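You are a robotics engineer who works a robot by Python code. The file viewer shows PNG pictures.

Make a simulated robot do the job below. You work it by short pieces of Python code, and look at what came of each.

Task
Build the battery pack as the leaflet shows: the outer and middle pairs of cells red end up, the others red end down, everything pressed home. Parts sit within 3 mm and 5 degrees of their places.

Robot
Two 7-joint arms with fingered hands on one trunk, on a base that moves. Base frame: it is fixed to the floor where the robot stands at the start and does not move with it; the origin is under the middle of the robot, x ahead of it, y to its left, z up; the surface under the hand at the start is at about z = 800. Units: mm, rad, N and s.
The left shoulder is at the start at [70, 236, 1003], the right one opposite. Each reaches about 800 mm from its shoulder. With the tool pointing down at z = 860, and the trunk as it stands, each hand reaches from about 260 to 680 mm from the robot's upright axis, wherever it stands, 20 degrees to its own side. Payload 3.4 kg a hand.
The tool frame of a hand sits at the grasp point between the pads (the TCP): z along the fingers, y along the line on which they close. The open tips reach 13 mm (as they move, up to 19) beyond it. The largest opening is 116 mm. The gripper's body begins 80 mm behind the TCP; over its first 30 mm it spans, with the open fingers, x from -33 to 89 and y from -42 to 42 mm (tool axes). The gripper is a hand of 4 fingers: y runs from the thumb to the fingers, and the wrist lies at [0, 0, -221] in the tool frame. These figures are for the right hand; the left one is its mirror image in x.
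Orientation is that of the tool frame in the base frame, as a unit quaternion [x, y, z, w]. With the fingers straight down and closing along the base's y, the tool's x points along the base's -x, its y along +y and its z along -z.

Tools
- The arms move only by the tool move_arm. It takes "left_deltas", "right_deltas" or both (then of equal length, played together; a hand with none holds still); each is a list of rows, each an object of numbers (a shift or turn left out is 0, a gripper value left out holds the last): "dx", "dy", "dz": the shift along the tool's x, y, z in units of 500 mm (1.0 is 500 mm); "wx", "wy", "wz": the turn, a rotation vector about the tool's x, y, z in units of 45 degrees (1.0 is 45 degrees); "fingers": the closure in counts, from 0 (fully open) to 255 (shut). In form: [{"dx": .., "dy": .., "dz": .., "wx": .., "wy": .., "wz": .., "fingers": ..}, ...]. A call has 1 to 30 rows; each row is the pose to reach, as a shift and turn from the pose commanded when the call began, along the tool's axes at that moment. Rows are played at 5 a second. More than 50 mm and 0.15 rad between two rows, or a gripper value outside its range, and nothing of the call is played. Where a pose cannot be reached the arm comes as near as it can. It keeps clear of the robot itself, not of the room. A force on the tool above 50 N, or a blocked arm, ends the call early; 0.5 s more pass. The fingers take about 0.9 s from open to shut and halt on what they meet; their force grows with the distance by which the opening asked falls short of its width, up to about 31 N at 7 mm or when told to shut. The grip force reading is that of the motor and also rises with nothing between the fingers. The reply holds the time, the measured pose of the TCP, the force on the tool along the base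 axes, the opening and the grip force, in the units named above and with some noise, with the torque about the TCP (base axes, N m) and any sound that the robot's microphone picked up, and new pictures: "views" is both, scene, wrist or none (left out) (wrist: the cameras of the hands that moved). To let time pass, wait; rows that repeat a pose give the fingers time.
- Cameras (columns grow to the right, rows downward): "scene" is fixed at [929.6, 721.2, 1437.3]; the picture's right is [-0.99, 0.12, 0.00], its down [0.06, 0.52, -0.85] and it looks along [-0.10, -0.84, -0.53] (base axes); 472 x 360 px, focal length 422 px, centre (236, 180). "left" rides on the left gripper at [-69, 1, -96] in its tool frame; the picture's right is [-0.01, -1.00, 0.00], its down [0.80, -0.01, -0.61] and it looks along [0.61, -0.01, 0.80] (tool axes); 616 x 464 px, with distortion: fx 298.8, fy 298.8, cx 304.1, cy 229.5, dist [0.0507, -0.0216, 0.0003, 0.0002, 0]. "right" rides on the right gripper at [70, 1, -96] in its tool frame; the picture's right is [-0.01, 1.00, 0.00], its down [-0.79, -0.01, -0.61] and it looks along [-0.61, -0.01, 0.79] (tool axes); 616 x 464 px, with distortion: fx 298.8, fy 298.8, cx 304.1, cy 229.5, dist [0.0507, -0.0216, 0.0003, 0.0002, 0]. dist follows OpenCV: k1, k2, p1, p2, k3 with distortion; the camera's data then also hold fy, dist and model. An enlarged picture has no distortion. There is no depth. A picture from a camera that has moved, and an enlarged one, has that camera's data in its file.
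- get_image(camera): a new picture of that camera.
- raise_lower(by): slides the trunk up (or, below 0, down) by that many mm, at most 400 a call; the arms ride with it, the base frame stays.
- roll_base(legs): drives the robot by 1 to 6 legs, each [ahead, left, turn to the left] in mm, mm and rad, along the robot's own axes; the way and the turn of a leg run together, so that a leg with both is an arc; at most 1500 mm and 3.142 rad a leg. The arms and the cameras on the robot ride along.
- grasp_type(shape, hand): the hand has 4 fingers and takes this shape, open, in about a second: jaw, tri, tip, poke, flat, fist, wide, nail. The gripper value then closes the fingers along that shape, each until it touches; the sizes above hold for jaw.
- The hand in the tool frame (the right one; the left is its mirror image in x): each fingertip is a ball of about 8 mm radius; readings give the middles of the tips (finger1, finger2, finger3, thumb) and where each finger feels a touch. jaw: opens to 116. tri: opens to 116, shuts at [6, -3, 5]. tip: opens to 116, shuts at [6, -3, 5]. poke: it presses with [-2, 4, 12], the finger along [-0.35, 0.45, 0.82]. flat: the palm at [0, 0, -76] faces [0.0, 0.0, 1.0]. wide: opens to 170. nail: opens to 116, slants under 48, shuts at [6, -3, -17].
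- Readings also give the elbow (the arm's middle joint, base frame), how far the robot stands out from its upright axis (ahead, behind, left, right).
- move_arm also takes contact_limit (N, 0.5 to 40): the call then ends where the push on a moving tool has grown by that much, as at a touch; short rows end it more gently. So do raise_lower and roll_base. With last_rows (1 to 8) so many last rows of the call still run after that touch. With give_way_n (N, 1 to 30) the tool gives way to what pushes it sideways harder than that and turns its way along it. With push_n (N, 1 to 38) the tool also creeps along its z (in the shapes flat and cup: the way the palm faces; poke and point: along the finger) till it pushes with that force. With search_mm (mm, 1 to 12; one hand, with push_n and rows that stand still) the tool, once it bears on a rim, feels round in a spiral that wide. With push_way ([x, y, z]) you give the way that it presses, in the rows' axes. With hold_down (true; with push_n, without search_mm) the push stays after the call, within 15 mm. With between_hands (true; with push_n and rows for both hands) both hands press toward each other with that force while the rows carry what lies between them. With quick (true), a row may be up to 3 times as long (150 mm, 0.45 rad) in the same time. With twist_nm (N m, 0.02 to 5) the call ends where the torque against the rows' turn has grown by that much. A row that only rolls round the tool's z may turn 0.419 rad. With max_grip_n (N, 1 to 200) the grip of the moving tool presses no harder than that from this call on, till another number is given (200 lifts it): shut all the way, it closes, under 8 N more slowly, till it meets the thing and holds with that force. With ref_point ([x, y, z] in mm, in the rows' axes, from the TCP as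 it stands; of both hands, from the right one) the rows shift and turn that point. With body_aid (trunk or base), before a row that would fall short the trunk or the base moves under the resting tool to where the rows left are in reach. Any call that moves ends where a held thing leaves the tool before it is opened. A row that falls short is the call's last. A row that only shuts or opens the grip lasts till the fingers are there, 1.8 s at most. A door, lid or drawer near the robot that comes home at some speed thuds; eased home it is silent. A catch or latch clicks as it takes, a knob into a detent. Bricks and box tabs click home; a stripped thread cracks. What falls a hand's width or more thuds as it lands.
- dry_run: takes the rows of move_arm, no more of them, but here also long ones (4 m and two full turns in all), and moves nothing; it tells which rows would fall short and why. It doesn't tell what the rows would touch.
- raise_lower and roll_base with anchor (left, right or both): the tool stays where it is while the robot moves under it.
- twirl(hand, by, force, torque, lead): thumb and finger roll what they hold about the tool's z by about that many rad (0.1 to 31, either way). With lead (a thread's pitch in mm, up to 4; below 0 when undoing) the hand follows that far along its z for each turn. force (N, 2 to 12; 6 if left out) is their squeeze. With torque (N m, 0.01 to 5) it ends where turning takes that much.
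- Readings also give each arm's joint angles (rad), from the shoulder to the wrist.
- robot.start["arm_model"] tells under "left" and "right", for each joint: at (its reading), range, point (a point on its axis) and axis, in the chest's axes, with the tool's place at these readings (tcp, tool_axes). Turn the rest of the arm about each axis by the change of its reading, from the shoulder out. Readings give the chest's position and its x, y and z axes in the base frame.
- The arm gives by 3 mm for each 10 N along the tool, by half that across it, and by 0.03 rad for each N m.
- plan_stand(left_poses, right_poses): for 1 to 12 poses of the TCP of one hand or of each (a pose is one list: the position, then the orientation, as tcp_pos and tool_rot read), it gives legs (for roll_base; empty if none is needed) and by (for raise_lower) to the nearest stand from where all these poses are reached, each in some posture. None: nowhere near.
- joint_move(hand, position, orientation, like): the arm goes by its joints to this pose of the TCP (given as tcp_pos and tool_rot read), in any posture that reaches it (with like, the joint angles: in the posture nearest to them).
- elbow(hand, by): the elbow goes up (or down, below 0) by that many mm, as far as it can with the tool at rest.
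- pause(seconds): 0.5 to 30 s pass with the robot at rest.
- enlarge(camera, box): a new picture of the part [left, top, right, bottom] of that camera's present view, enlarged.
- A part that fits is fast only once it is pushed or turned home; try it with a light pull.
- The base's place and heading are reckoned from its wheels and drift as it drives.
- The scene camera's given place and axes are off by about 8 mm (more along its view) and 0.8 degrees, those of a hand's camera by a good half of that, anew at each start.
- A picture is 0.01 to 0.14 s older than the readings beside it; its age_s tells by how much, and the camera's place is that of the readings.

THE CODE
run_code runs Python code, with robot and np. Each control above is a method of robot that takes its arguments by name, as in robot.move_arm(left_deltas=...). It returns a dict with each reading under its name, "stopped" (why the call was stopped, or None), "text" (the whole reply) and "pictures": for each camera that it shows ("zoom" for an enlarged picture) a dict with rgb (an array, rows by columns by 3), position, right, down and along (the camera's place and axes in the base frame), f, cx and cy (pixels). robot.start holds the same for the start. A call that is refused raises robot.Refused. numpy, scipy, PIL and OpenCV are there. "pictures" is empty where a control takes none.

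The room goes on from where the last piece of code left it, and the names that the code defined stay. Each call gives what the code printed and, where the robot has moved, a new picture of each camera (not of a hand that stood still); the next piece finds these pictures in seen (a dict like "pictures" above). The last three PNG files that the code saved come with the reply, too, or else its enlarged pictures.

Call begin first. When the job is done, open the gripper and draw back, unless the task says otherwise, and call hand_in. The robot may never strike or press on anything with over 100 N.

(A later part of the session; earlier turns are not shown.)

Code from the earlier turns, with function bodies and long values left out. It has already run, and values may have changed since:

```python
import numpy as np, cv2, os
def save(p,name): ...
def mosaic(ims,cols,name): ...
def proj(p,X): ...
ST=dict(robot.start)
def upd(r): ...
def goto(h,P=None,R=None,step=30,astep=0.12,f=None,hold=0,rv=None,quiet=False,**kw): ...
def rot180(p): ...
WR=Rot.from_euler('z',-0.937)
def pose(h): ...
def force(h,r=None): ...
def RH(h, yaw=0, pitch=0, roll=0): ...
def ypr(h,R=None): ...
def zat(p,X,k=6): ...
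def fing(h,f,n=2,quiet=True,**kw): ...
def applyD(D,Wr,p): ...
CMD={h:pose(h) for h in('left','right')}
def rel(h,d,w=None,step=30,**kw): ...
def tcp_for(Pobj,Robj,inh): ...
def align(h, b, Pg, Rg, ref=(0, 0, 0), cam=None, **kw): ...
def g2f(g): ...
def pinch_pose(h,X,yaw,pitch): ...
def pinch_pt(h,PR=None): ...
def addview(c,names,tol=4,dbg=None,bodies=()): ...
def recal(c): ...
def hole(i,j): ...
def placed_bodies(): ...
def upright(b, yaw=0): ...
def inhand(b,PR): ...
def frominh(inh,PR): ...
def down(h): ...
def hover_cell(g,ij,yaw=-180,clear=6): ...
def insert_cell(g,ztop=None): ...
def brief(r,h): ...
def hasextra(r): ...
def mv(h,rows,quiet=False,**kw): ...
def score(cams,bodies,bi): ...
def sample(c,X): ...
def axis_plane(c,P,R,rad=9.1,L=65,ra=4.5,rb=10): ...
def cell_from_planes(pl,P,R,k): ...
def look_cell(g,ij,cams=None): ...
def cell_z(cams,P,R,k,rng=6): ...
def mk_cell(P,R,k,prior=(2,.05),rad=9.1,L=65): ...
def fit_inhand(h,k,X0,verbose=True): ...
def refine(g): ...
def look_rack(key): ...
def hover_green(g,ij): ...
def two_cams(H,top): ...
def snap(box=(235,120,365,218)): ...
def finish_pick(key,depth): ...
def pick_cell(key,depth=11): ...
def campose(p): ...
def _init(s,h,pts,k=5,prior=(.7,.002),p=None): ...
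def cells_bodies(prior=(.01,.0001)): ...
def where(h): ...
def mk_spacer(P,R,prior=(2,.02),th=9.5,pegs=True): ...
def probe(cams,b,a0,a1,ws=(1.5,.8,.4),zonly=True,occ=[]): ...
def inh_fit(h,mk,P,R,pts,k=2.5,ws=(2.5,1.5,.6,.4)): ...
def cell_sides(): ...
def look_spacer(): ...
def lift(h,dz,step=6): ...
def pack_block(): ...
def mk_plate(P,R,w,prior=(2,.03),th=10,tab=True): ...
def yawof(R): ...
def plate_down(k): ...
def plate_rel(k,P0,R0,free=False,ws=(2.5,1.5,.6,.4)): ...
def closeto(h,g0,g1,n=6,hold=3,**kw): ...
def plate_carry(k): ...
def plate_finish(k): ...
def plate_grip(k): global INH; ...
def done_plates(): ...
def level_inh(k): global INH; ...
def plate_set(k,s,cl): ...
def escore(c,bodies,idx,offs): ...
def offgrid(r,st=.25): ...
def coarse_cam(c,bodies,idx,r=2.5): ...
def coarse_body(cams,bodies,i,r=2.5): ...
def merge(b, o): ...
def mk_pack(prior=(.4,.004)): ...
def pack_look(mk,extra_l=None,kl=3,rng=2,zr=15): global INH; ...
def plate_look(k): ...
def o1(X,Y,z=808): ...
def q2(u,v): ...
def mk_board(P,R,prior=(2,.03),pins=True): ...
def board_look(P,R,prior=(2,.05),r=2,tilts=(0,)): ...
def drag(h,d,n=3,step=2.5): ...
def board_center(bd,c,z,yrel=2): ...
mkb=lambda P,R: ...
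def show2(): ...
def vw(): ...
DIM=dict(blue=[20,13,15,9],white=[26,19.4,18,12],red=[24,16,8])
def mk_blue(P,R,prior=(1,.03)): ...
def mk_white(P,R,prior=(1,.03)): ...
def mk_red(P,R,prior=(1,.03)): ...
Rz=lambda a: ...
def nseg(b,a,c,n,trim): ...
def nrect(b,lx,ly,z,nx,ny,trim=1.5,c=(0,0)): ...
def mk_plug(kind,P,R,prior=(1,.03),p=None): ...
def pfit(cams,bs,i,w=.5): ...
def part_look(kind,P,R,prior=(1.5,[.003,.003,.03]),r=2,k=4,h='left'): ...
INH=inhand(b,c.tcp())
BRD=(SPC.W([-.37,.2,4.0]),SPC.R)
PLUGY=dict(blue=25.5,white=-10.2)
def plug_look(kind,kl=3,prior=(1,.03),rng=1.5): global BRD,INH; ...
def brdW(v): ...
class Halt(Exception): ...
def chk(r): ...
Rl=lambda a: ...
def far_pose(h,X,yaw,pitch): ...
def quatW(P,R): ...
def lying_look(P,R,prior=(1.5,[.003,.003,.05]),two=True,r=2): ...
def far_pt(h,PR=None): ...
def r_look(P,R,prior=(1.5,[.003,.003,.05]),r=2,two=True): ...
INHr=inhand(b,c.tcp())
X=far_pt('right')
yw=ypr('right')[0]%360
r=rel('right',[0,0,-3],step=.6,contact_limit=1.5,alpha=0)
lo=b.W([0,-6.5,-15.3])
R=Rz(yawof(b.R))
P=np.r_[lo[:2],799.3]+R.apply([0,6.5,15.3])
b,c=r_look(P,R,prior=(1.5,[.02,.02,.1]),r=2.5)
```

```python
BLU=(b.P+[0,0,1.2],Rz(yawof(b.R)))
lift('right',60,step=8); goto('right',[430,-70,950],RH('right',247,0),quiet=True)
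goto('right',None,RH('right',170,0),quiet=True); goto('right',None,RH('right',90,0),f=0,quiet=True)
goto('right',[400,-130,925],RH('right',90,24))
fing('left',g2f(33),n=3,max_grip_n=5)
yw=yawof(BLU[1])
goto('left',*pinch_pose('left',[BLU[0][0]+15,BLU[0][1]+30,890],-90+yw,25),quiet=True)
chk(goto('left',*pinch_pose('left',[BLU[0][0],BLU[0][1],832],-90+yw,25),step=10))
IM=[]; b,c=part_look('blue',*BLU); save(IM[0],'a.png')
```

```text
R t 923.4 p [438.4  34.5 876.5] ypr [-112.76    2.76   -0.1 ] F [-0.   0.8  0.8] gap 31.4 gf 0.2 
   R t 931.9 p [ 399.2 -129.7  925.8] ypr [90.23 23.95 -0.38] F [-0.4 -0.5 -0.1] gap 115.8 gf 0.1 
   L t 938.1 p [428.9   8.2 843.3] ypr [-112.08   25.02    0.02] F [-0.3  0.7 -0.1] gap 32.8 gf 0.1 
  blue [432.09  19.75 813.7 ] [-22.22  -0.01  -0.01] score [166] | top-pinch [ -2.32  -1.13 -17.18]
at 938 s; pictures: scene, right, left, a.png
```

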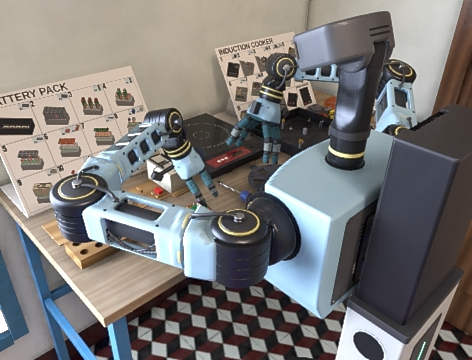

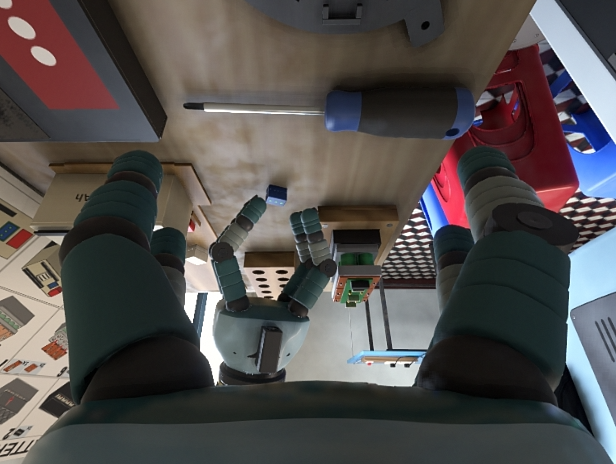

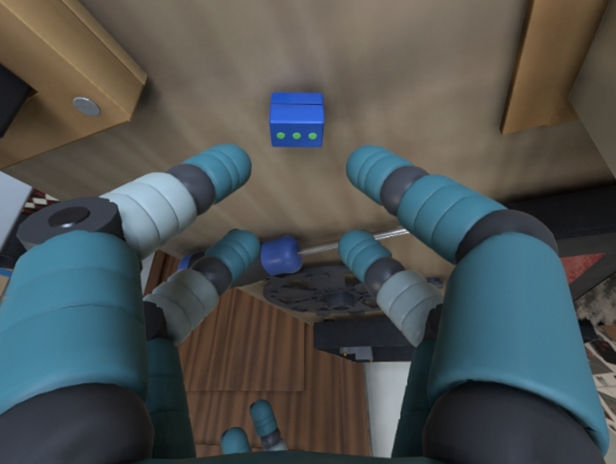

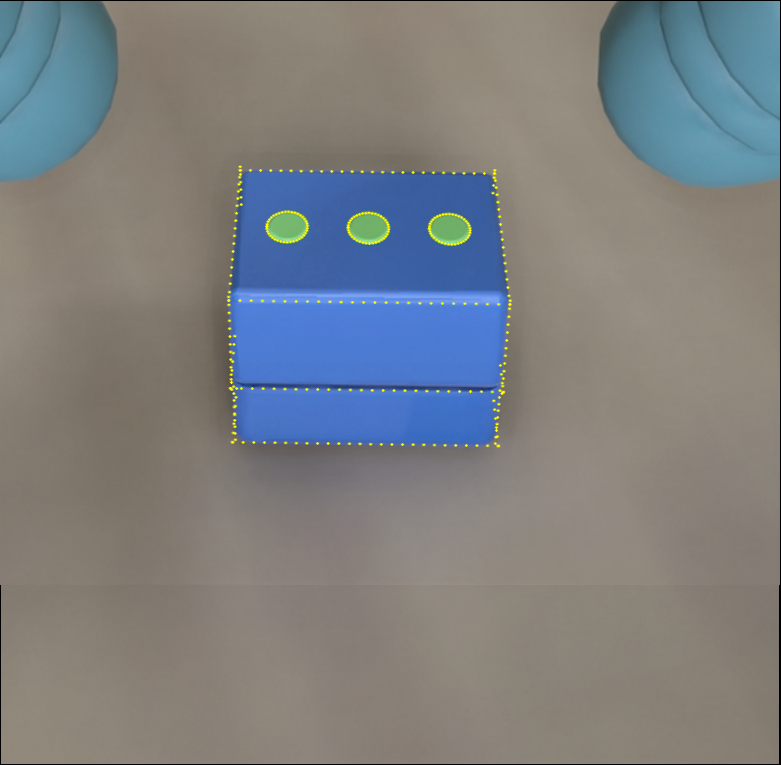

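```python
def inplug(b,c): return b.R.inv().apply(pinch_pt('left',c.tcp())-b.P)
def light_pick(kind,b,c,gap,depth):
    global INH
    d=b.P-pinch_pt('left',(c.P0,c.R0))
    chk(rel('left',[d[0],d[1],d[2]+2],step=3,alpha=0,quiet=True,contact_limit=2.5))
    IM.clear(); b,c=part_look(kind,b.P,b.R); d=b.P-pinch_pt('left',(c.P0,c.R0))
    r=rel('left',[d[0]*.8,d[1]*.8,d[2]-depth],step=.8,contact_limit=1.8,alpha=0); print(r.get('left_touch'))
    if r['stopped'] or r.get('left_touch'): rel('left',[0,0,.5],alpha=0,quiet=True)
    W=DIM[kind][0]; fing('left',g2f(W+4),n=2)
    r=fing('left',g2f(gap),n=3,quiet=False); print(r.get('left_touch'),r['left_fingertips'])
    b,c=part_look(kind,b.P,b.R,prior=(1,.03),r=1.5); print(inplug(b,c))
    r=rel('left',[0,0,3.2],step=.8,alpha=0,quiet=True); P,R=b.P+[0,0,2],b.R
    for k in range(3):
        IM.pop(); b,c=part_look(kind,P,R,prior=(1,.03),r=2); P,R=b.P,b.R; INH=inhand(b,c.tcp())
        if k<2: r=upd(robot.pause(seconds=2.5))
        print('   ',inplug(b,c),r['left_finger_force'],r.get('left_touch'))
    show2(); return b,c
b,c=light_pick('blue',b,c,15,5.0)
```

```text
blue [430.53  20.43 813.6 ] [-22.41  -0.01  -0.03] score [163] | top-pinch [-0.49 -0.3  -3.04]
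   L t 942.5 p [425.9   7.4 822.3] ypr [-112.11   25.04    0.14] F [0.5 0.1 2.3] gap 32.8 gf 0.1 STOP: stopped in row 11 (left hand): the force on the tool changed by as muc
[[-22.8, 27.7, 14.7], None, None, [-22.5, -25.9, 13.8]]
   L t 945.6 p [426.3   7.  823.2] ypr [-111.96   24.91    0.01] F [-0.3  0.2  0.3] gap 16.6 gf 4.9 
[[-18.7, 9.2, 4.0], None, None, [-18.5, -9.8, 3.8]] [[-19.6, 14.9, 4.4], [18.6, 8.8, 1.7], [19.4, -8.8, 2.0], [-17.2, -16.2, 4.1]]
  blue [431.34  21.75 813.29] [-21.95  -0.33  -0.28] score [120] | top-pinch [-0.24  0.1   2.99]
[ 0.24  0.02 -2.99]
  blue [431.41  20.94 816.57] [-21.6   -0.63  -0.51] score [126] | top-pinch [-0.24  0.17  2.93]
    [ 0.26 -0.04 -2.93] 4.6 [[-19.1, 9.7, 4.8], None, None, [-17.8, -9.6, 3.8]]
  blue [431.42  20.98 816.7 ] [-21.34  -0.82  -0.61] score [125] | top-pinch [-0.23  0.22  2.95]
    [ 0.26 -0.09 -2.96] 5.6 [[-19.3, 10.0, 3.8], None, None, [-18.2, -10.1, 3.9]]
  blue [431.43  21.02 816.74] [-21.24  -0.84  -0.63] score [125] | top-pinch [-0.22  0.26  2.99]
    [ 0.25 -0.13 -3.  ] 5.6 [[-19.3, 10.0, 3.8], None, None, [-18.2, -10.1, 3.9]]
at 952 s; pictures: scene, left, a.png
```

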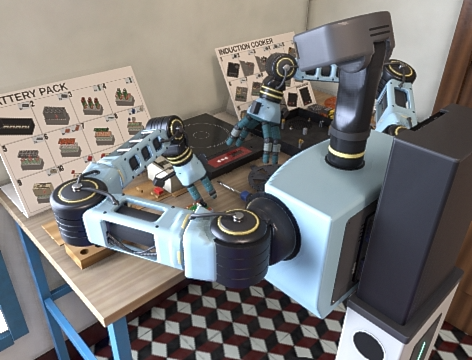

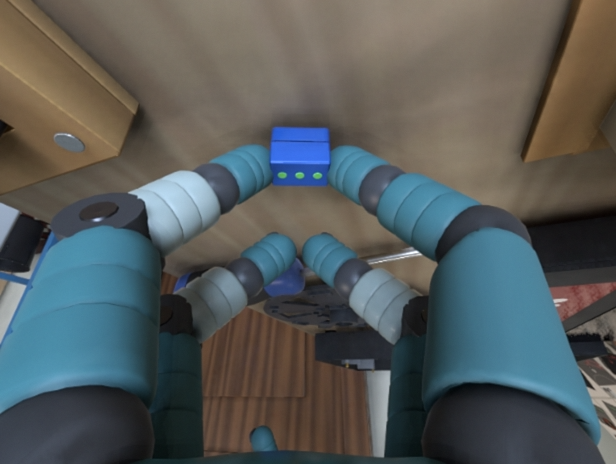

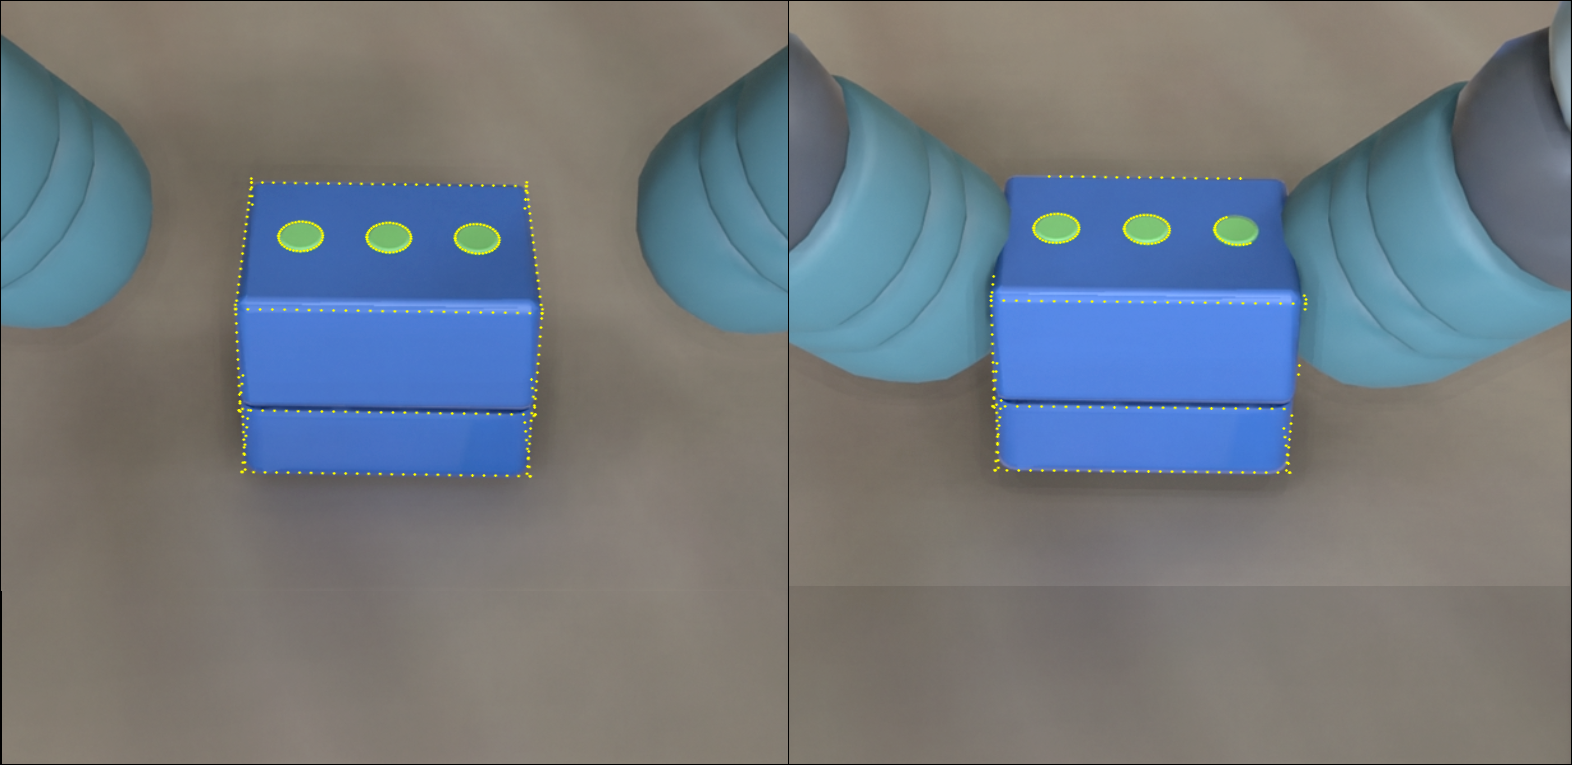

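```python
X=pinch_pt('left')
def status(kind,r=None):
    global INH,b,c
    P,R=frominh(INH,pose('left')); IM.clear(); b,c=part_look(kind,P,R,prior=(1,.03),r=1.5); INH=inhand(b,c.tcp())
    print('   t',ST['clock'],inplug(b,c),(c.tcp()[1].inv()*b.R).as_euler('ZYX',degrees=True),ST['left_finger_force'],ST['left_fingertips'])
status('blue')
chk(goto('left',*pinch_pose('left',X+[12,0,1],-90.5,25),step=5,quiet=True)); status('blue')
for d in([0,-36,0],[0,36,0],[0,0,12],[0,0,-12]):
    chk(rel('left',d,step=12,quiet=True))
status('blue')
upd(robot.pause(seconds=10)); status('blue'); save(IM[0],'a.png')
```

```text
blue [431.42  20.96 816.7 ] [-21.28  -0.82  -0.68] score [125] | top-pinch [-0.24  0.2   2.95]
   t 951.9 [ 0.25 -0.06 -2.96] [ -90.4     0.92 -155.74] 5.6 [[-19.6, 14.9, 4.4], [18.6, 8.8, 1.7], [19.4, -8.8, 2.0], [-17.2, -16.2, 4.1]]
  blue [442.35  21.19 817.76] [ 0.3  -0.52 -0.39] score [122] | top-pinch [-0.24  0.06  2.9 ]
   t 953.1 [ 0.21 -0.04 -2.9 ] [ -90.49    1.   -155.65] 4.4 [[-19.6, 14.9, 4.4], [18.6, 8.8, 1.7], [19.4, -8.8, 2.0], [-17.2, -16.2, 4.1]]
  blue [441.82  21.48 817.99] [ 0.44 -0.69 -0.52] score [117] | top-pinch [-0.22  0.36  3.13]
   t 957.1 [ 0.18 -0.33 -3.14] [ -90.58    1.22 -155.77] 4.7 [[-19.6, 14.9, 4.4], [18.6, 8.8, 1.7], [19.4, -8.8, 2.0], [-17.2, -16.2, 4.1]]
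  blue [442.44  21.27 818.06] [ 0.43 -0.07 -0.52] score [130] | top-pinch [0.3  0.22 2.98]
   t 967.1 [-0.31 -0.19 -2.99] [ -90.84    0.65 -155.77] 4.6 [[-19.8, 15.5, 4.0], [18.6, 8.8, 1.7], [19.4, -8.8, 2.0], [-17.3, -17.4, 4.4]]
at 967 s; pictures: scene, left, a.png
```

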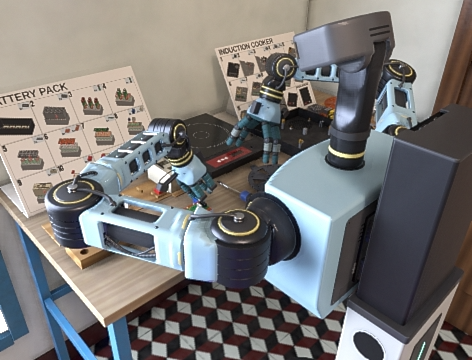

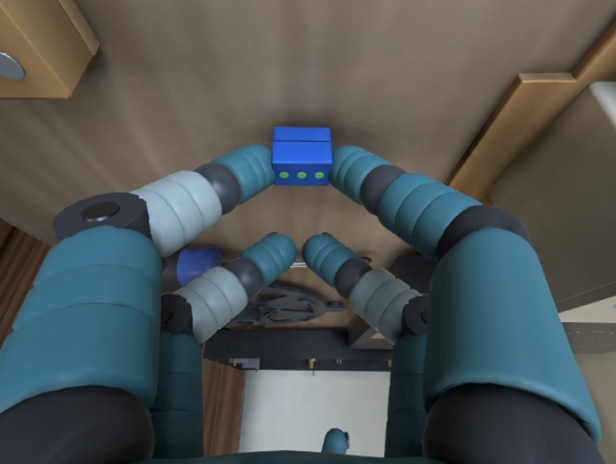

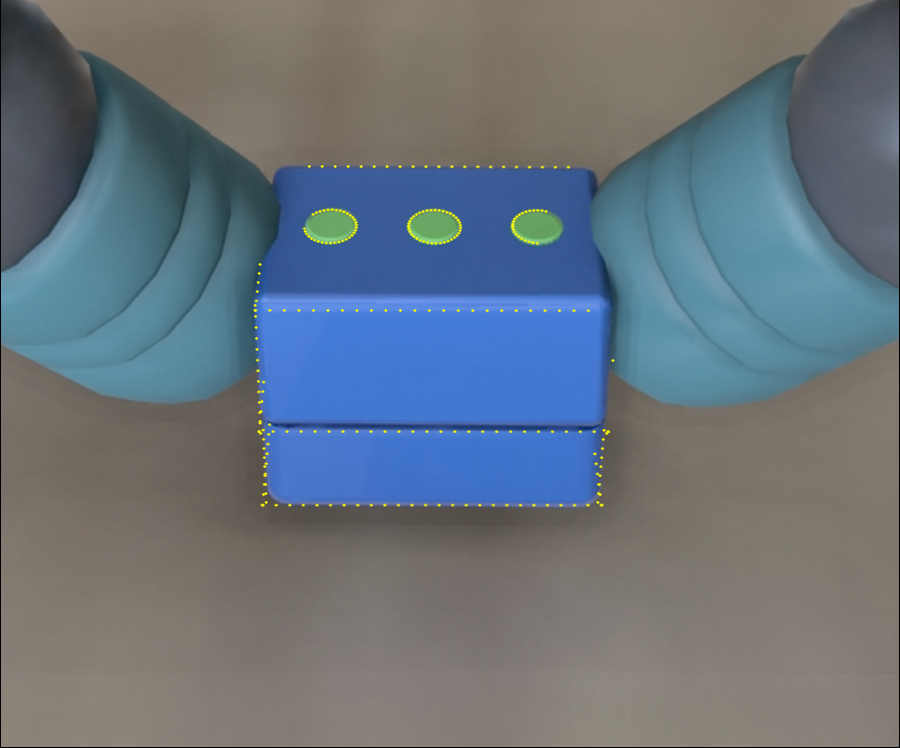

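```python
chk(goto('left',*pinch_pose('left',[442,110,819],-90.3,25),step=10,quiet=True))
chk(rel('left',[0,0,40],step=6,quiet=True)); status('blue')
chk(rel('left',[0,0,55],step=8,quiet=True))
Pt,Rt=tcp_for(brdW([0,25.5,15.3+17]),Rz(yawof(BRD[1])),INH); print(Pt,CMD['left'][0])
chk(goto('left',[Pt[0],Pt[1],CMD['left'][0][2]],Rt,step=10,quiet=True))
goto('right',[343,-75,925],RH('right',90,24),quiet=True)
chk(goto('left',Pt,step=4)); print(ST['left_touch'])
IM=[]; s,cl,e=plug_look('blue'); show2()
```

```text
blue [442.09 109.85 862.1 ] [-0.11  0.03 -0.56] score [134] | top-pinch [-0.05 -0.04  2.94]
   t 971.7 [ 0.05  0.07 -2.94] [ -90.38    0.3  -155.75] 4.9 [[-19.8, 15.5, 4.0], [18.6, 8.8, 1.7], [19.4, -8.8, 2.0], [-18.2, -17.8, 4.3]]
[341.82 137.67 920.6 ] [442.02  94.25 926.24]
   L t 978.0 p [342.4 137.1 919.9] ypr [-89.99  24.1    0.12] F [-1.   1.2 -0.3] gap 17.1 gf 5.1 
[[-19.0, 10.1, 4.2], None, None, [-18.2, -11.4, 3.6]]
 scores [[39, 172], [226, 377], [139, 177], [132, 86]] | board [342.1  127.32 879.43] [ 0.53 -0.03 -0.04] 
 plug bottom vs place [ 0.29  1.51 16.51] [-0.9   0.3   1.22] top-pinch [-0.1  -0.21  2.93]
at 978 s; pictures: scene, right, left, a.png
```

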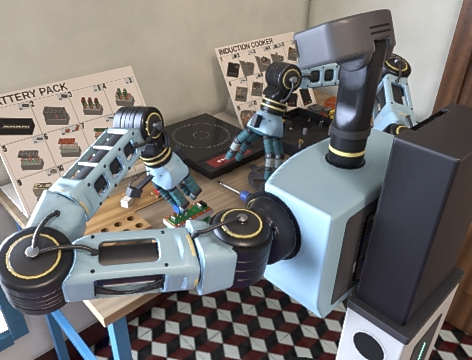

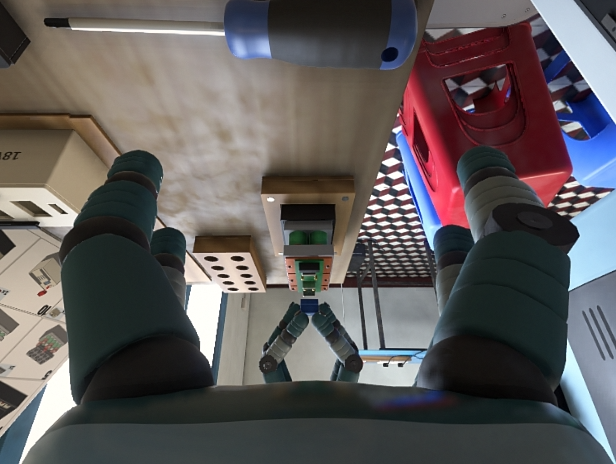

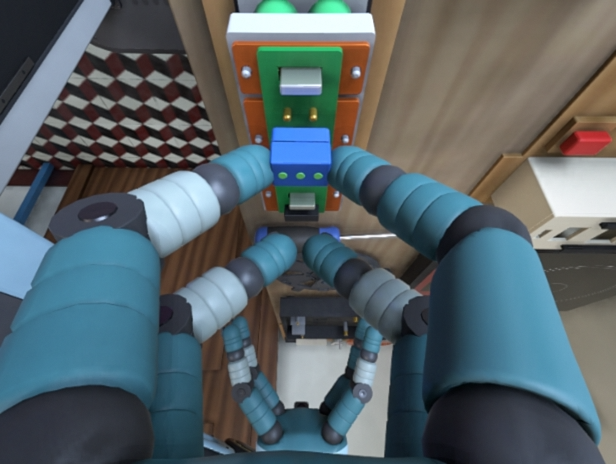

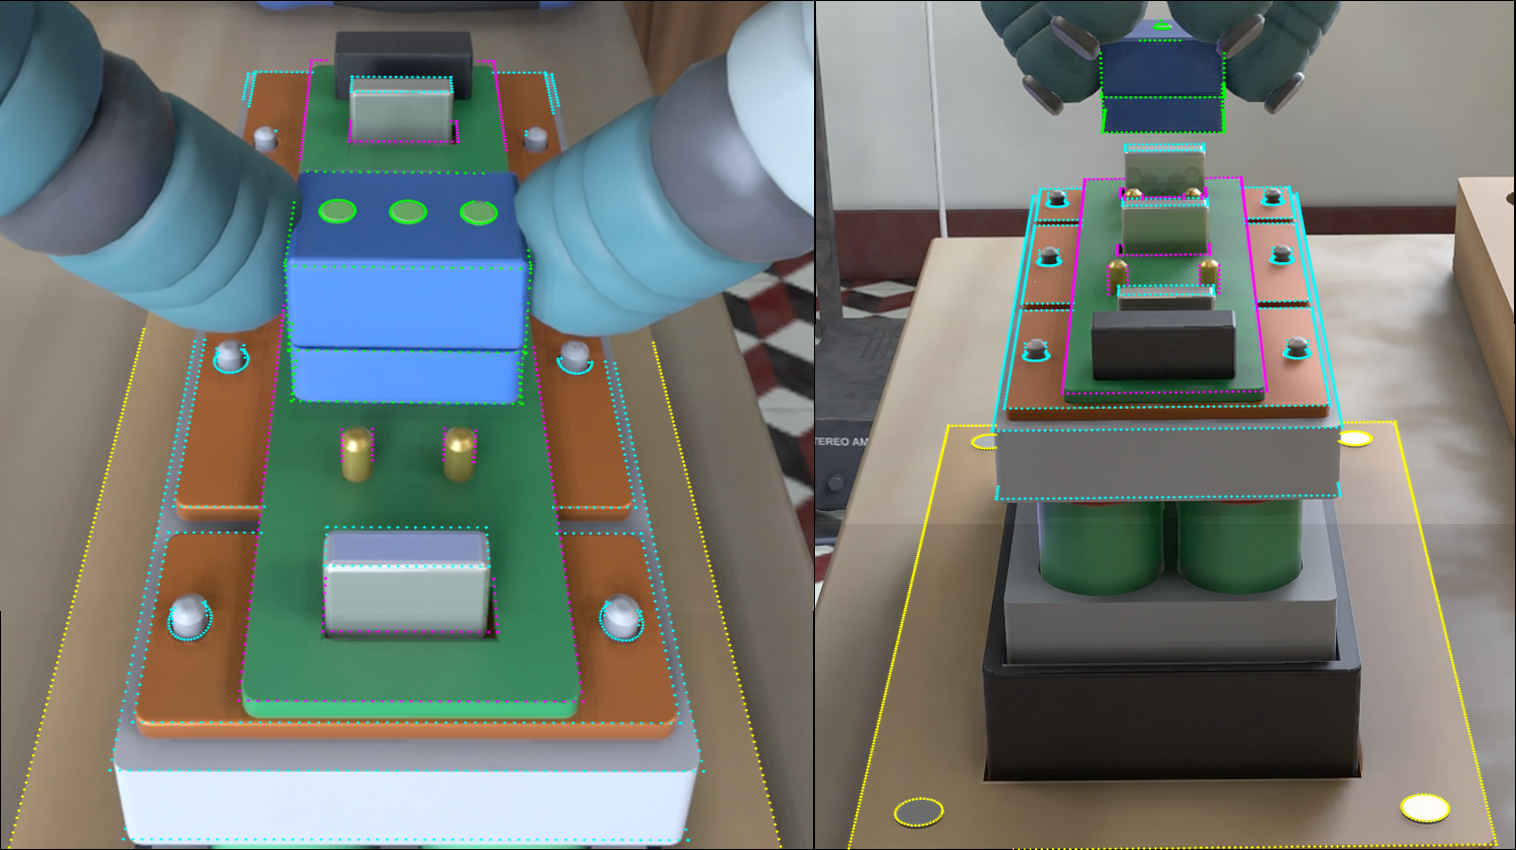

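```python
def plug_hover(kind,s,cl,z=7):
    H=DIM[kind][2]
    for it in range(4):
        chk(align('left',s,brdW([0,PLUGY[kind],z]),Rz(yawof(BRD[1])),ref=(0,0,-H),cam=cl,step=3,quiet=True))
        IM.clear(); s,cl,e=plug_look(kind)
        if np.abs(e[:2]).max()<.3 and abs(yawof(BRD[1].inv()*s.R))<1: break
    return s,cl,e
s,cl,e=plug_hover('blue',s,cl); show2()
```

```text
align: shift [-0.15 -1.01 -9.19] turn [-1.19 -0.27  0.9 ]
 scores [[36, 173], [242, 379], [146, 171], [104, 73]] | board [342.08 126.97 879.02] [ 0.57 -0.01  0.02] 
 plug bottom vs place [0.27 0.32 8.13] [0.25 0.02 2.41] top-pinch [-0.11 -0.39  3.25]
  align: shift [-0.36  0.72 -0.49] turn [-2.42 -0.04 -0.25]
 scores [[38, 171], [226, 376], [151, 163], [119, 104]] | board [342.13 126.96 879.01] [0.57 0.03 0.14] 
 plug bottom vs place [-0.46 -0.16  6.73] [-0.2  -0.02 -2.27] top-pinch [-0.13  0.09  3.04]
  align: shift [ 0.51 -0.75 -0.27] turn [2.13 0.   0.2 ]
 scores [[35, 176], [243, 366], [160, 174], [132, 65]] | board [342.06 126.84 879.02] [0.58 0.05 0.04] 
 plug bottom vs place [ 0.43 -0.29  6.91] [-0.28  0.18 -0.54] top-pinch [-0.1  -0.05  3.  ]
  align: shift [-0.46  0.07 -0.04] turn [ 0.51 -0.23  0.28]
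 scores [[36, 176], [249, 384], [154, 170], [90, 76]] | board [342.07 126.94 879.04] [0.57 0.1  0.13] 
 plug bottom vs place [0.15 0.43 6.46] [-0.18  0.16  2.08] top-pinch [-0.07 -0.44  3.23]
at 981 s; pictures: scene, left, a.png
```

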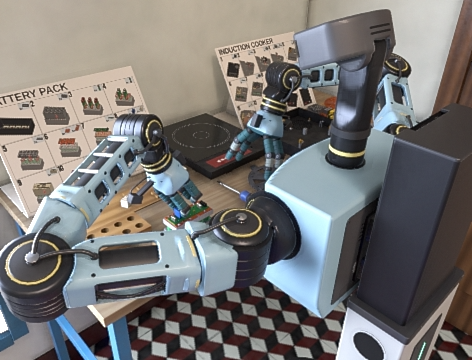

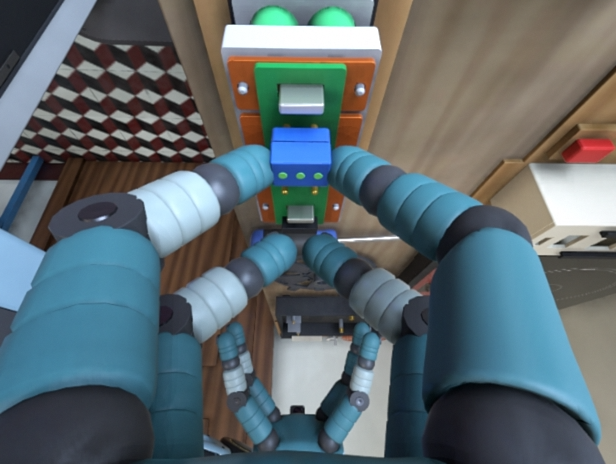

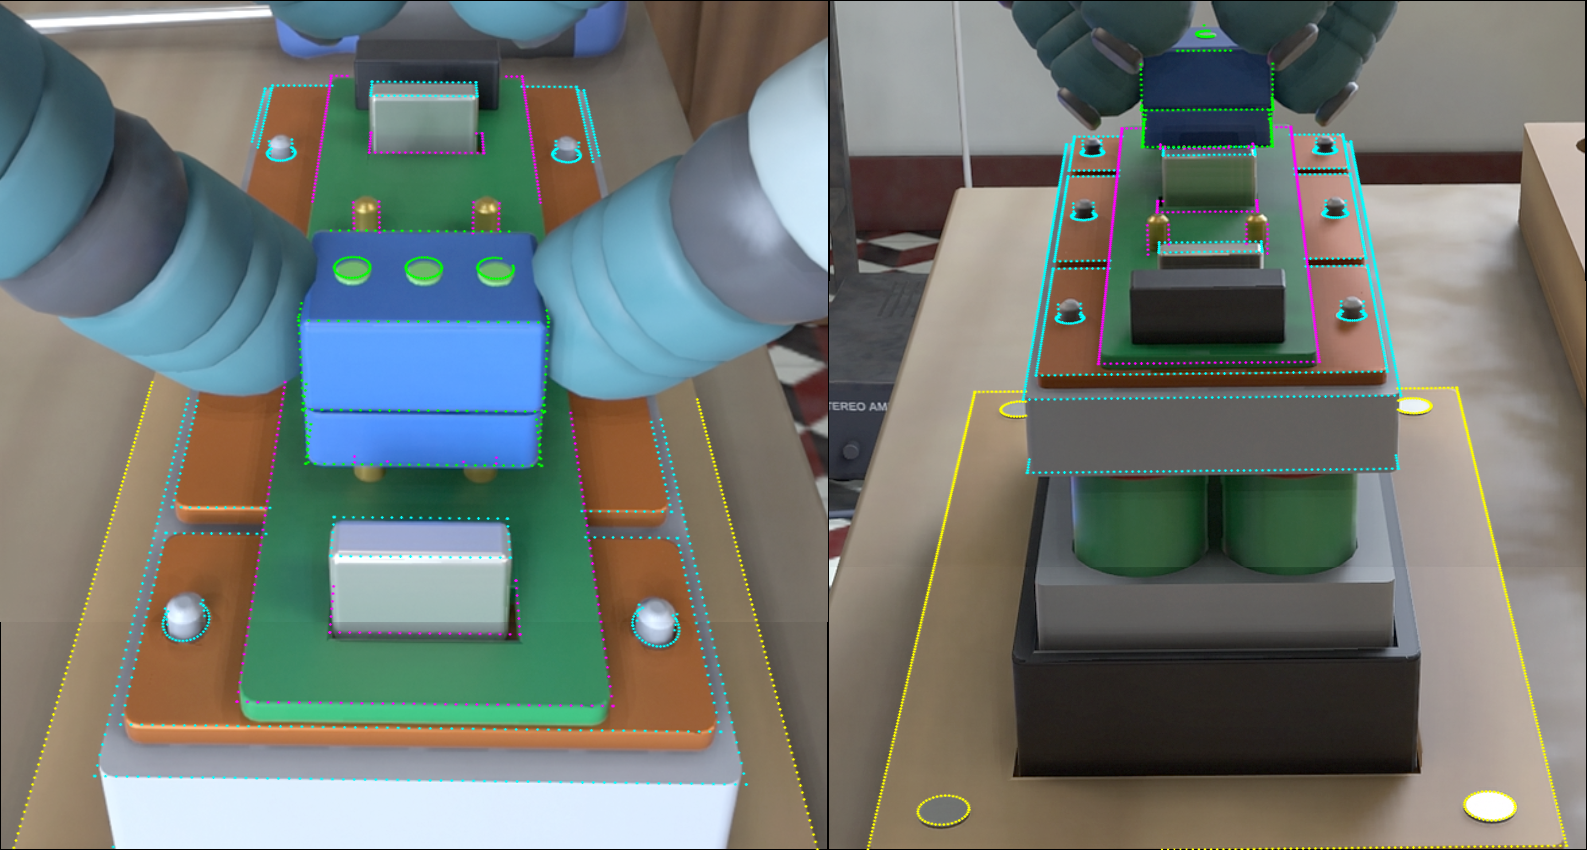

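```python
print(ypr('left'))
r=rel('left',[-.1,-.1,-7.5],step=.6,contact_limit=2,alpha=0); print(r.get('left_touch'))
IM=[]; s,cl,e=plug_look('blue',prior=(1,.012)); show2()
```

```text
[-89.24  25.55   0.59]
   L t 982.5 p [341.6 137.7 908.3] ypr [-89.38  25.39   0.54] F [ 0.5 -0.6  0.8] gap 17.6 gf 4.7 STOP: stopped in row 6 (left hand): the force on the tool changed by as much
[[-19.6, 8.4, 4.3], None, None, [-18.4, -10.6, 4.2]]
 scores [[34, 175], [241, 376], [156, 166], [96, 55]] | board [342.06 126.89 879.02] [0.55 0.12 0.24] 
 plug bottom vs place [-0.23  0.94  5.61] [-0.15  0.09  1.29] top-pinch [-0.07 -0.05  3.4 ]
at 983 s; pictures: scene, a.png
```

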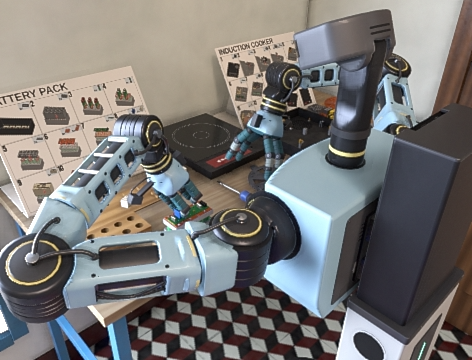

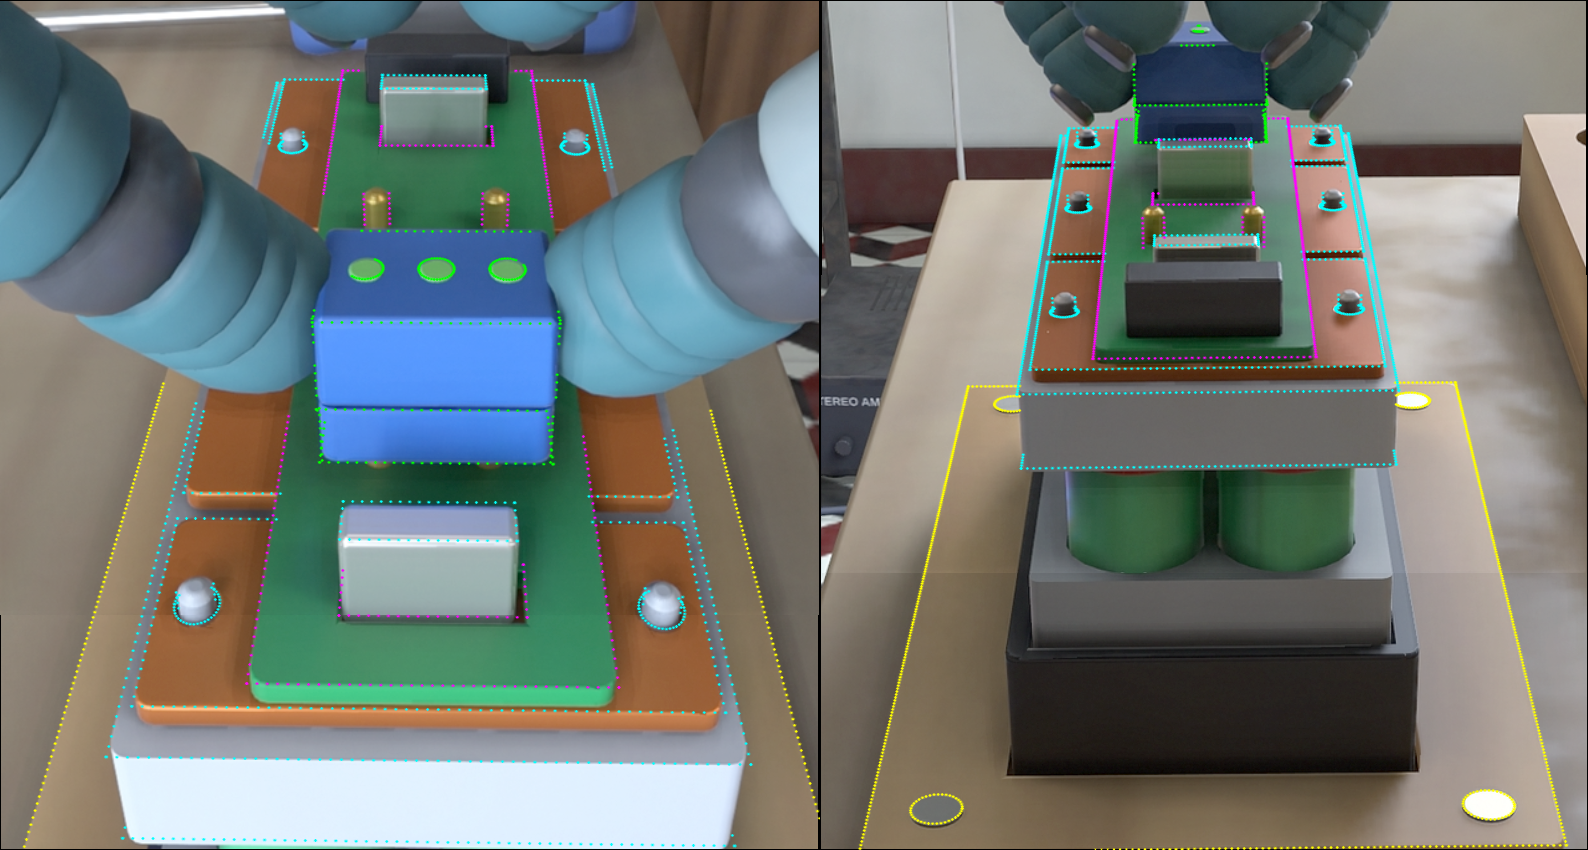

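```python
rel('left',[0.2,-0.8,0.6],alpha=0,quiet=True)
IM=[]; s,cl,e=plug_look('blue',prior=(1,.012))
r=rel('left',[-e[0]*.6,-e[1]*.6,-7],step=.6,contact_limit=2,alpha=0); print(r.get('left_touch'))
IM=[]; s,cl,e=plug_look('blue',prior=(1,.012)); show2()
```

```text
scores [[36, 176], [235, 379], [157, 157], [125, 57]] | board [342.09 126.94 879.04] [0.55 0.12 0.18] 
 plug bottom vs place [-0.23 -0.54  5.85] [-0.03 -0.2   0.46] top-pinch [-0.11 -0.    3.2 ]
   L t 984.6 p [341.2 136.  907.9] ypr [-89.38  25.39   0.54] F [-0.8 -0.6  1.2] gap 17.6 gf 5.0 STOP: stopped in row 4 (left hand): the force on the tool changed by as much
[[-18.7, 9.1, 3.9], None, None, [-18.3, -10.8, 3.7]]
 scores [[35, 172], [243, 367], [153, 149], [96, 58]] | board [342.09 126.91 879.04] [0.53 0.13 0.28] 
 plug bottom vs place [-0.14 -1.04  5.3 ] [-0.08  0.01  0.25] top-pinch [-0.06 -0.24  3.54]
at 985 s; pictures: scene, a.png
```

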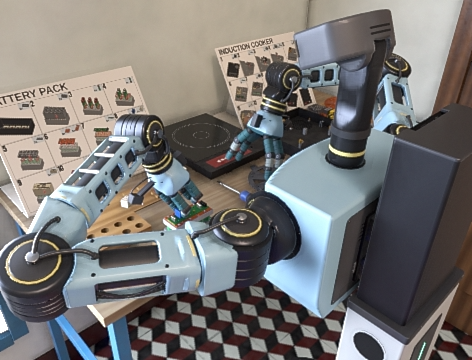

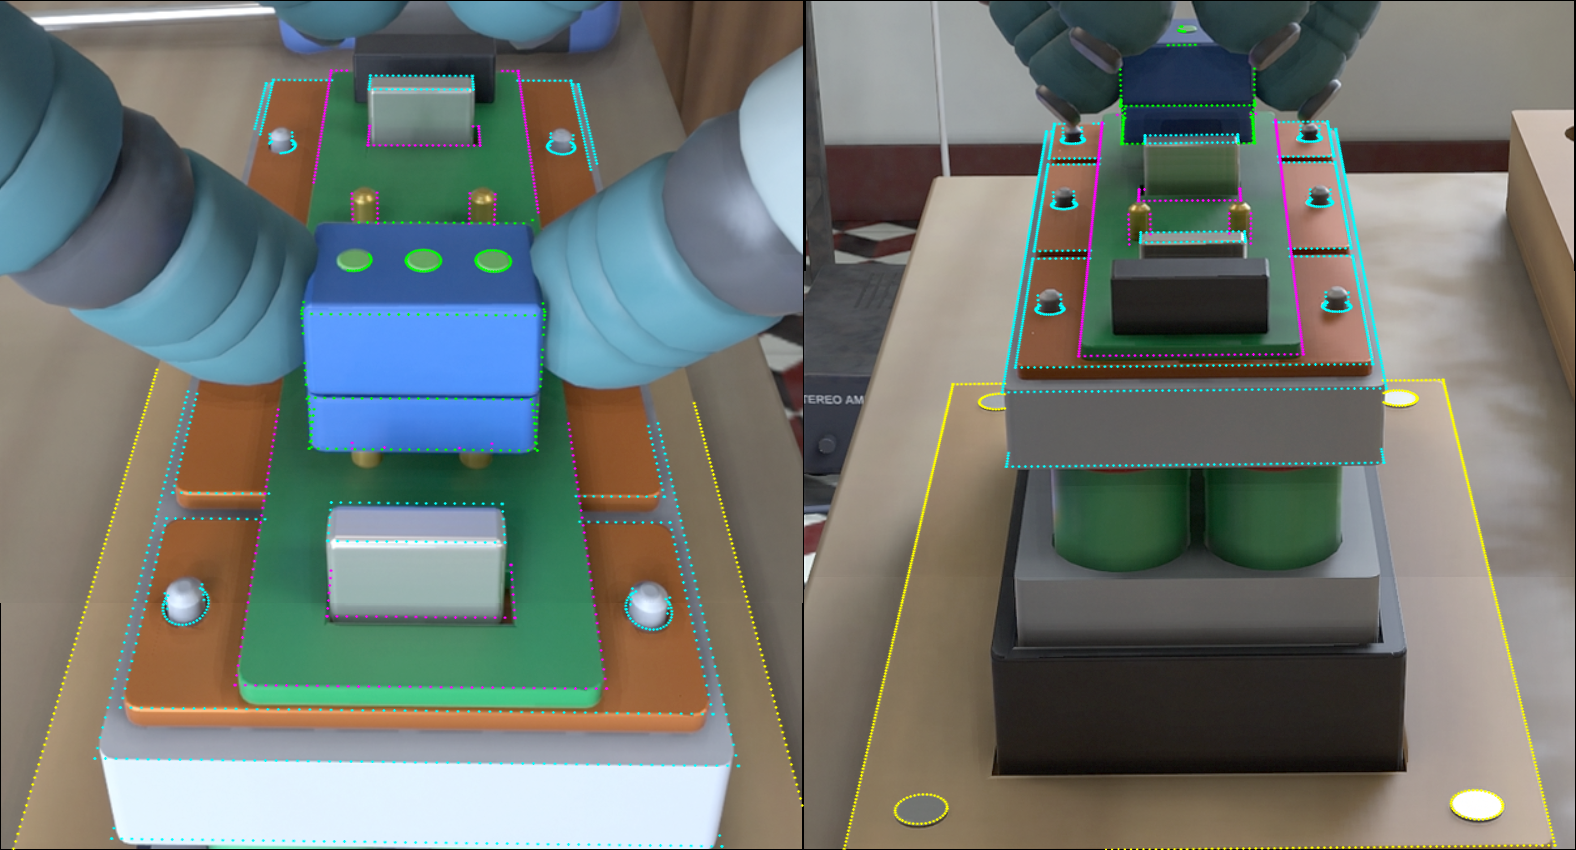

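```python
r=rel('left',[0.1,0.9,0],step=.45,alpha=0,hold=1); print(r.get('left_touch'))
IM=[]; s,cl,e=plug_look('blue',prior=(1,.012)); show2()
```

```text
L t 985.5 p [341.2 136.9 908.5] ypr [-89.38  25.39   0.54] F [-0.4 -1.3  1.4] gap 17.6 gf 5.2 
[[-18.7, 8.6, 4.4], None, None, [-18.5, -10.6, 3.9]]
 scores [[35, 173], [239, 379], [152, 152], [109, 63]] | board [342.12 126.92 879.08] [0.51 0.11 0.2 ] 
 plug bottom vs place [-0.18 -0.25  5.43] [-0.13  0.03 -0.21] top-pinch [-0.08 -0.08  3.62]
at 986 s; pictures: scene, a.png
```

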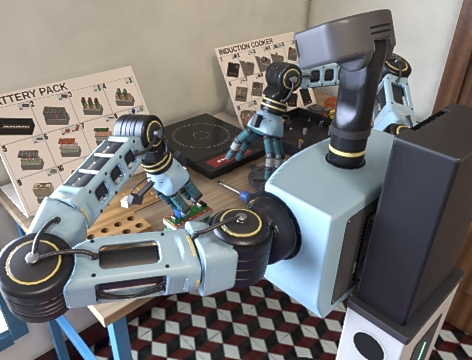

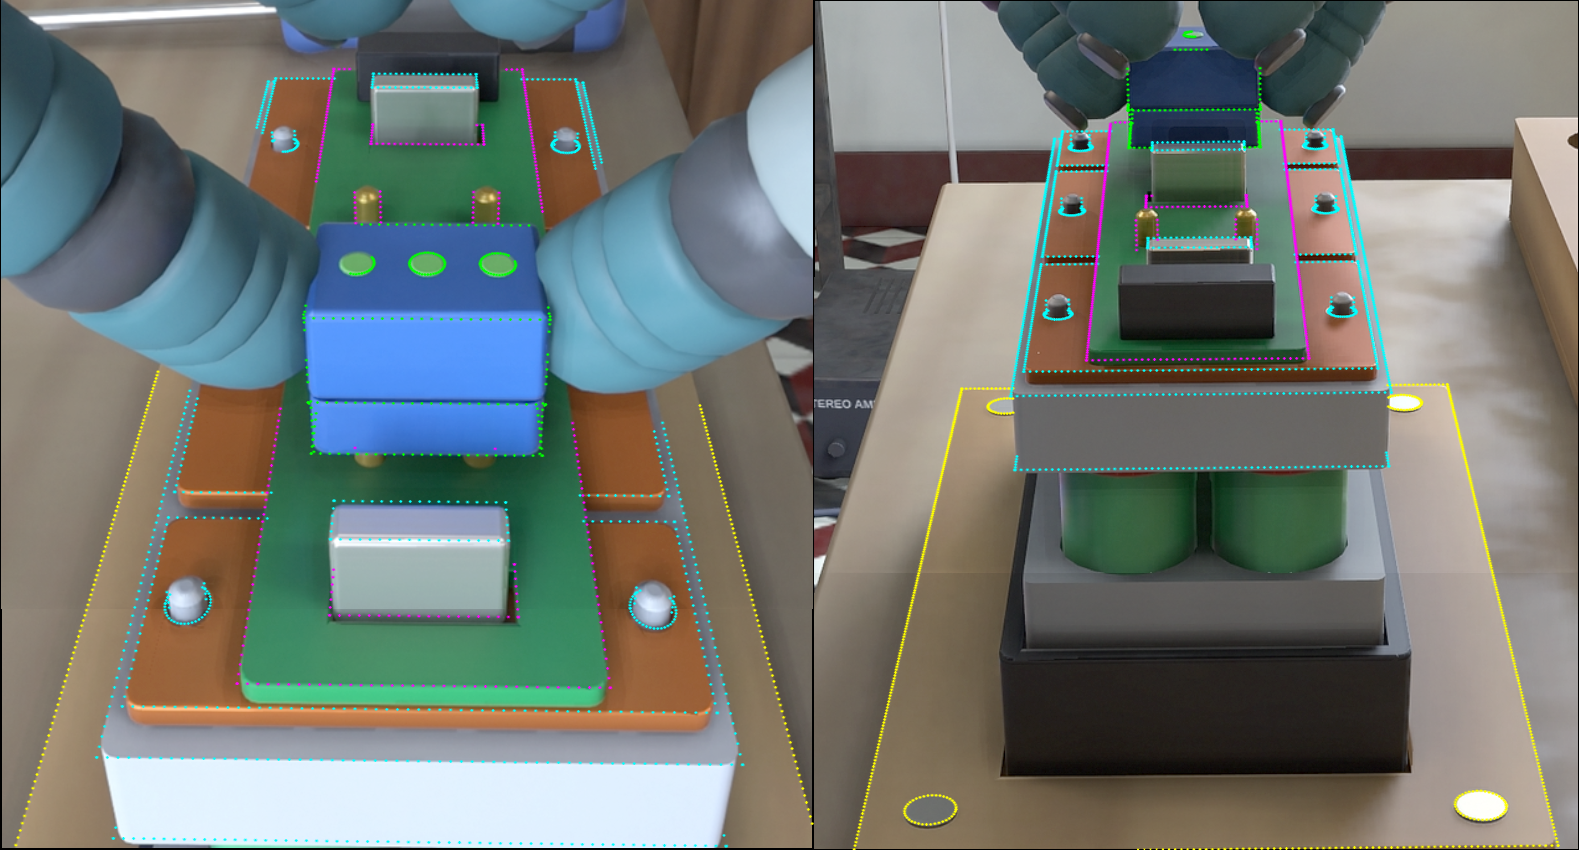

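```python
def pinview(kind,k=8):
    q=zat(cl.p,brdW([0,PLUGY[kind],3]),k); q=applyD(cl.D,cl.Wr,q); im=cv2.resize((255*(q['rgb']/255.)**.7).astype(np.uint8),None,fx=2,fy=2,interpolation=cv2.INTER_CUBIC)
    px=5 if kind=='blue' else 7
    for x in(px,-px):
        for dy,col in((0,(255,0,255)),):
            a=np.linspace(0,np.pi,12); pts=np.array([brdW([x+1.5*np.cos(t),PLUGY[kind]+dy+1.5*np.sin(t),0]) for t in a])
            for u,v in proj(q,pts)*2: cv2.circle(im,(int(u),int(v)),2,col,-1)
    for sg in s.segs:
        if len(sg)==2:
            for u,v in proj(q,s.W(np.linspace(sg[0],sg[1],20)))*2: cv2.circle(im,(int(u),int(v)),1,(0,255,0),-1)
    for dy in range(-3,4):
        u,v=proj(q,brdW([0,PLUGY[kind]+1.5+dy,0]))[0]*2; cv2.line(im,(int(u-(20 if dy==0 else 8)),int(v)),(int(u+(20 if dy==0 else 8)),int(v)),(255,255,0),1)
    return rot180(im)
save(pinview('blue',6),'a.png')
```

```text
at 986 s; pictures: a.png
```

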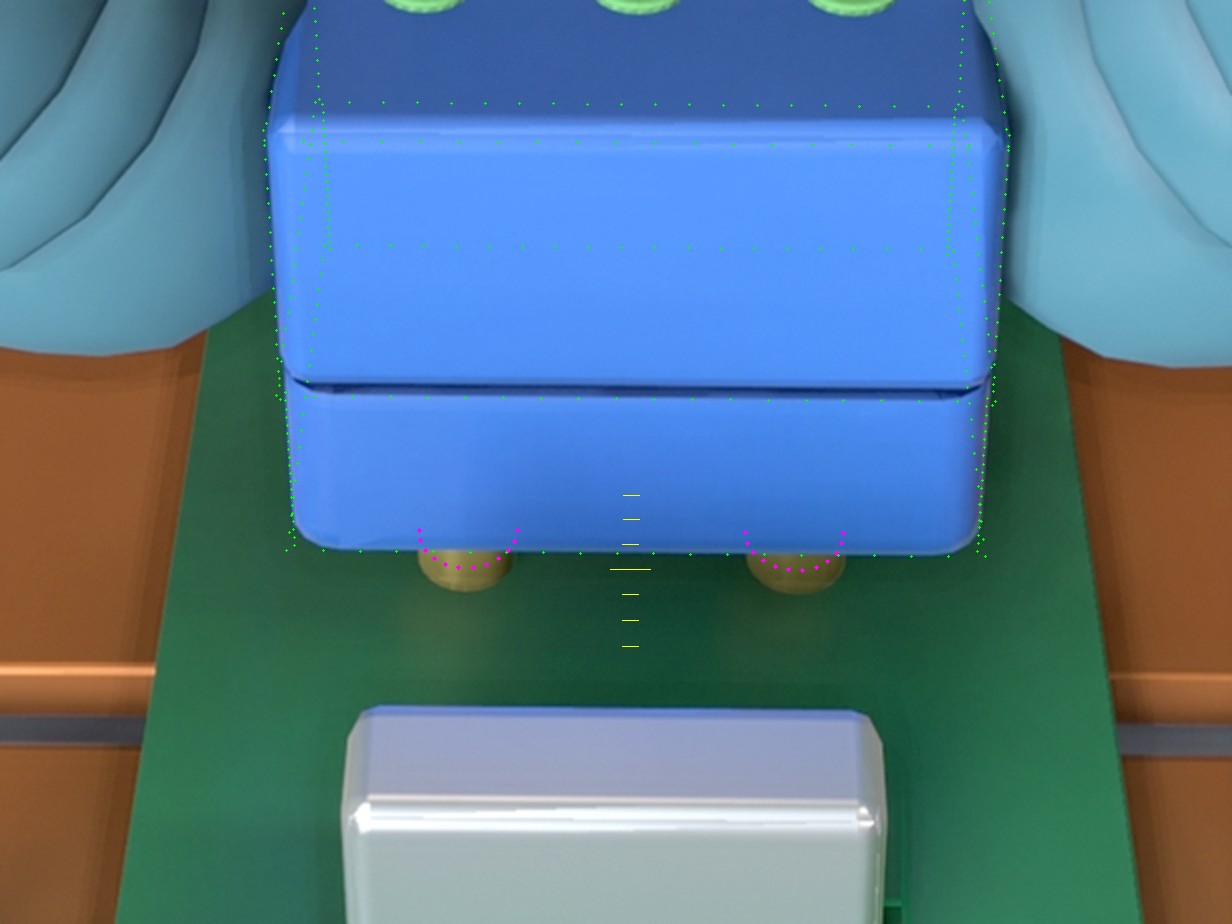

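```python
def meanF(r,h='left'): return WR.inv().apply(r[h+'_mean force']) if h+'_mean force' in r else force(h)
def tiny(d,n=4):
    r=rel('left',d,step=5,alpha=0,hold=n,quiet=True); print('  d',d,'meanF',meanF(r),r['stopped']); return r
ims=[]
for d in ([.2,.35,0],[0,.35,0]):
    tiny(d); IM=[]; s,cl,e=plug_look('blue',prior=(1,.012)); ims.append(cv2.resize(pinview('blue',6),(924,696)))
mosaic(ims,2,'a.png')
```

```text
d [0.2, 0.35, 0] meanF [-0.06 -0.76  1.98] None
 scores [[35, 172], [240, 365], [154, 150], [113, 72]] | board [342.14 126.94 879.06] [0.5  0.12 0.24] 
 plug bottom vs place [-0.18 -0.13  5.43] [-0.2   0.16  0.11] top-pinch [-0.1  -0.11  3.64]
  d [0, 0.35, 0] meanF [-0.18 -0.45  1.51] None
 scores [[35, 171], [235, 365], [152, 165], [114, 70]] | board [342.15 126.92 879.06] [0.49 0.12 0.22] 
 plug bottom vs place [-0.05  0.59  5.5 ] [-0.24  0.15 -0.3 ] top-pinch [-0.1  -0.03  3.65]
at 988 s; pictures: scene, a.png
```

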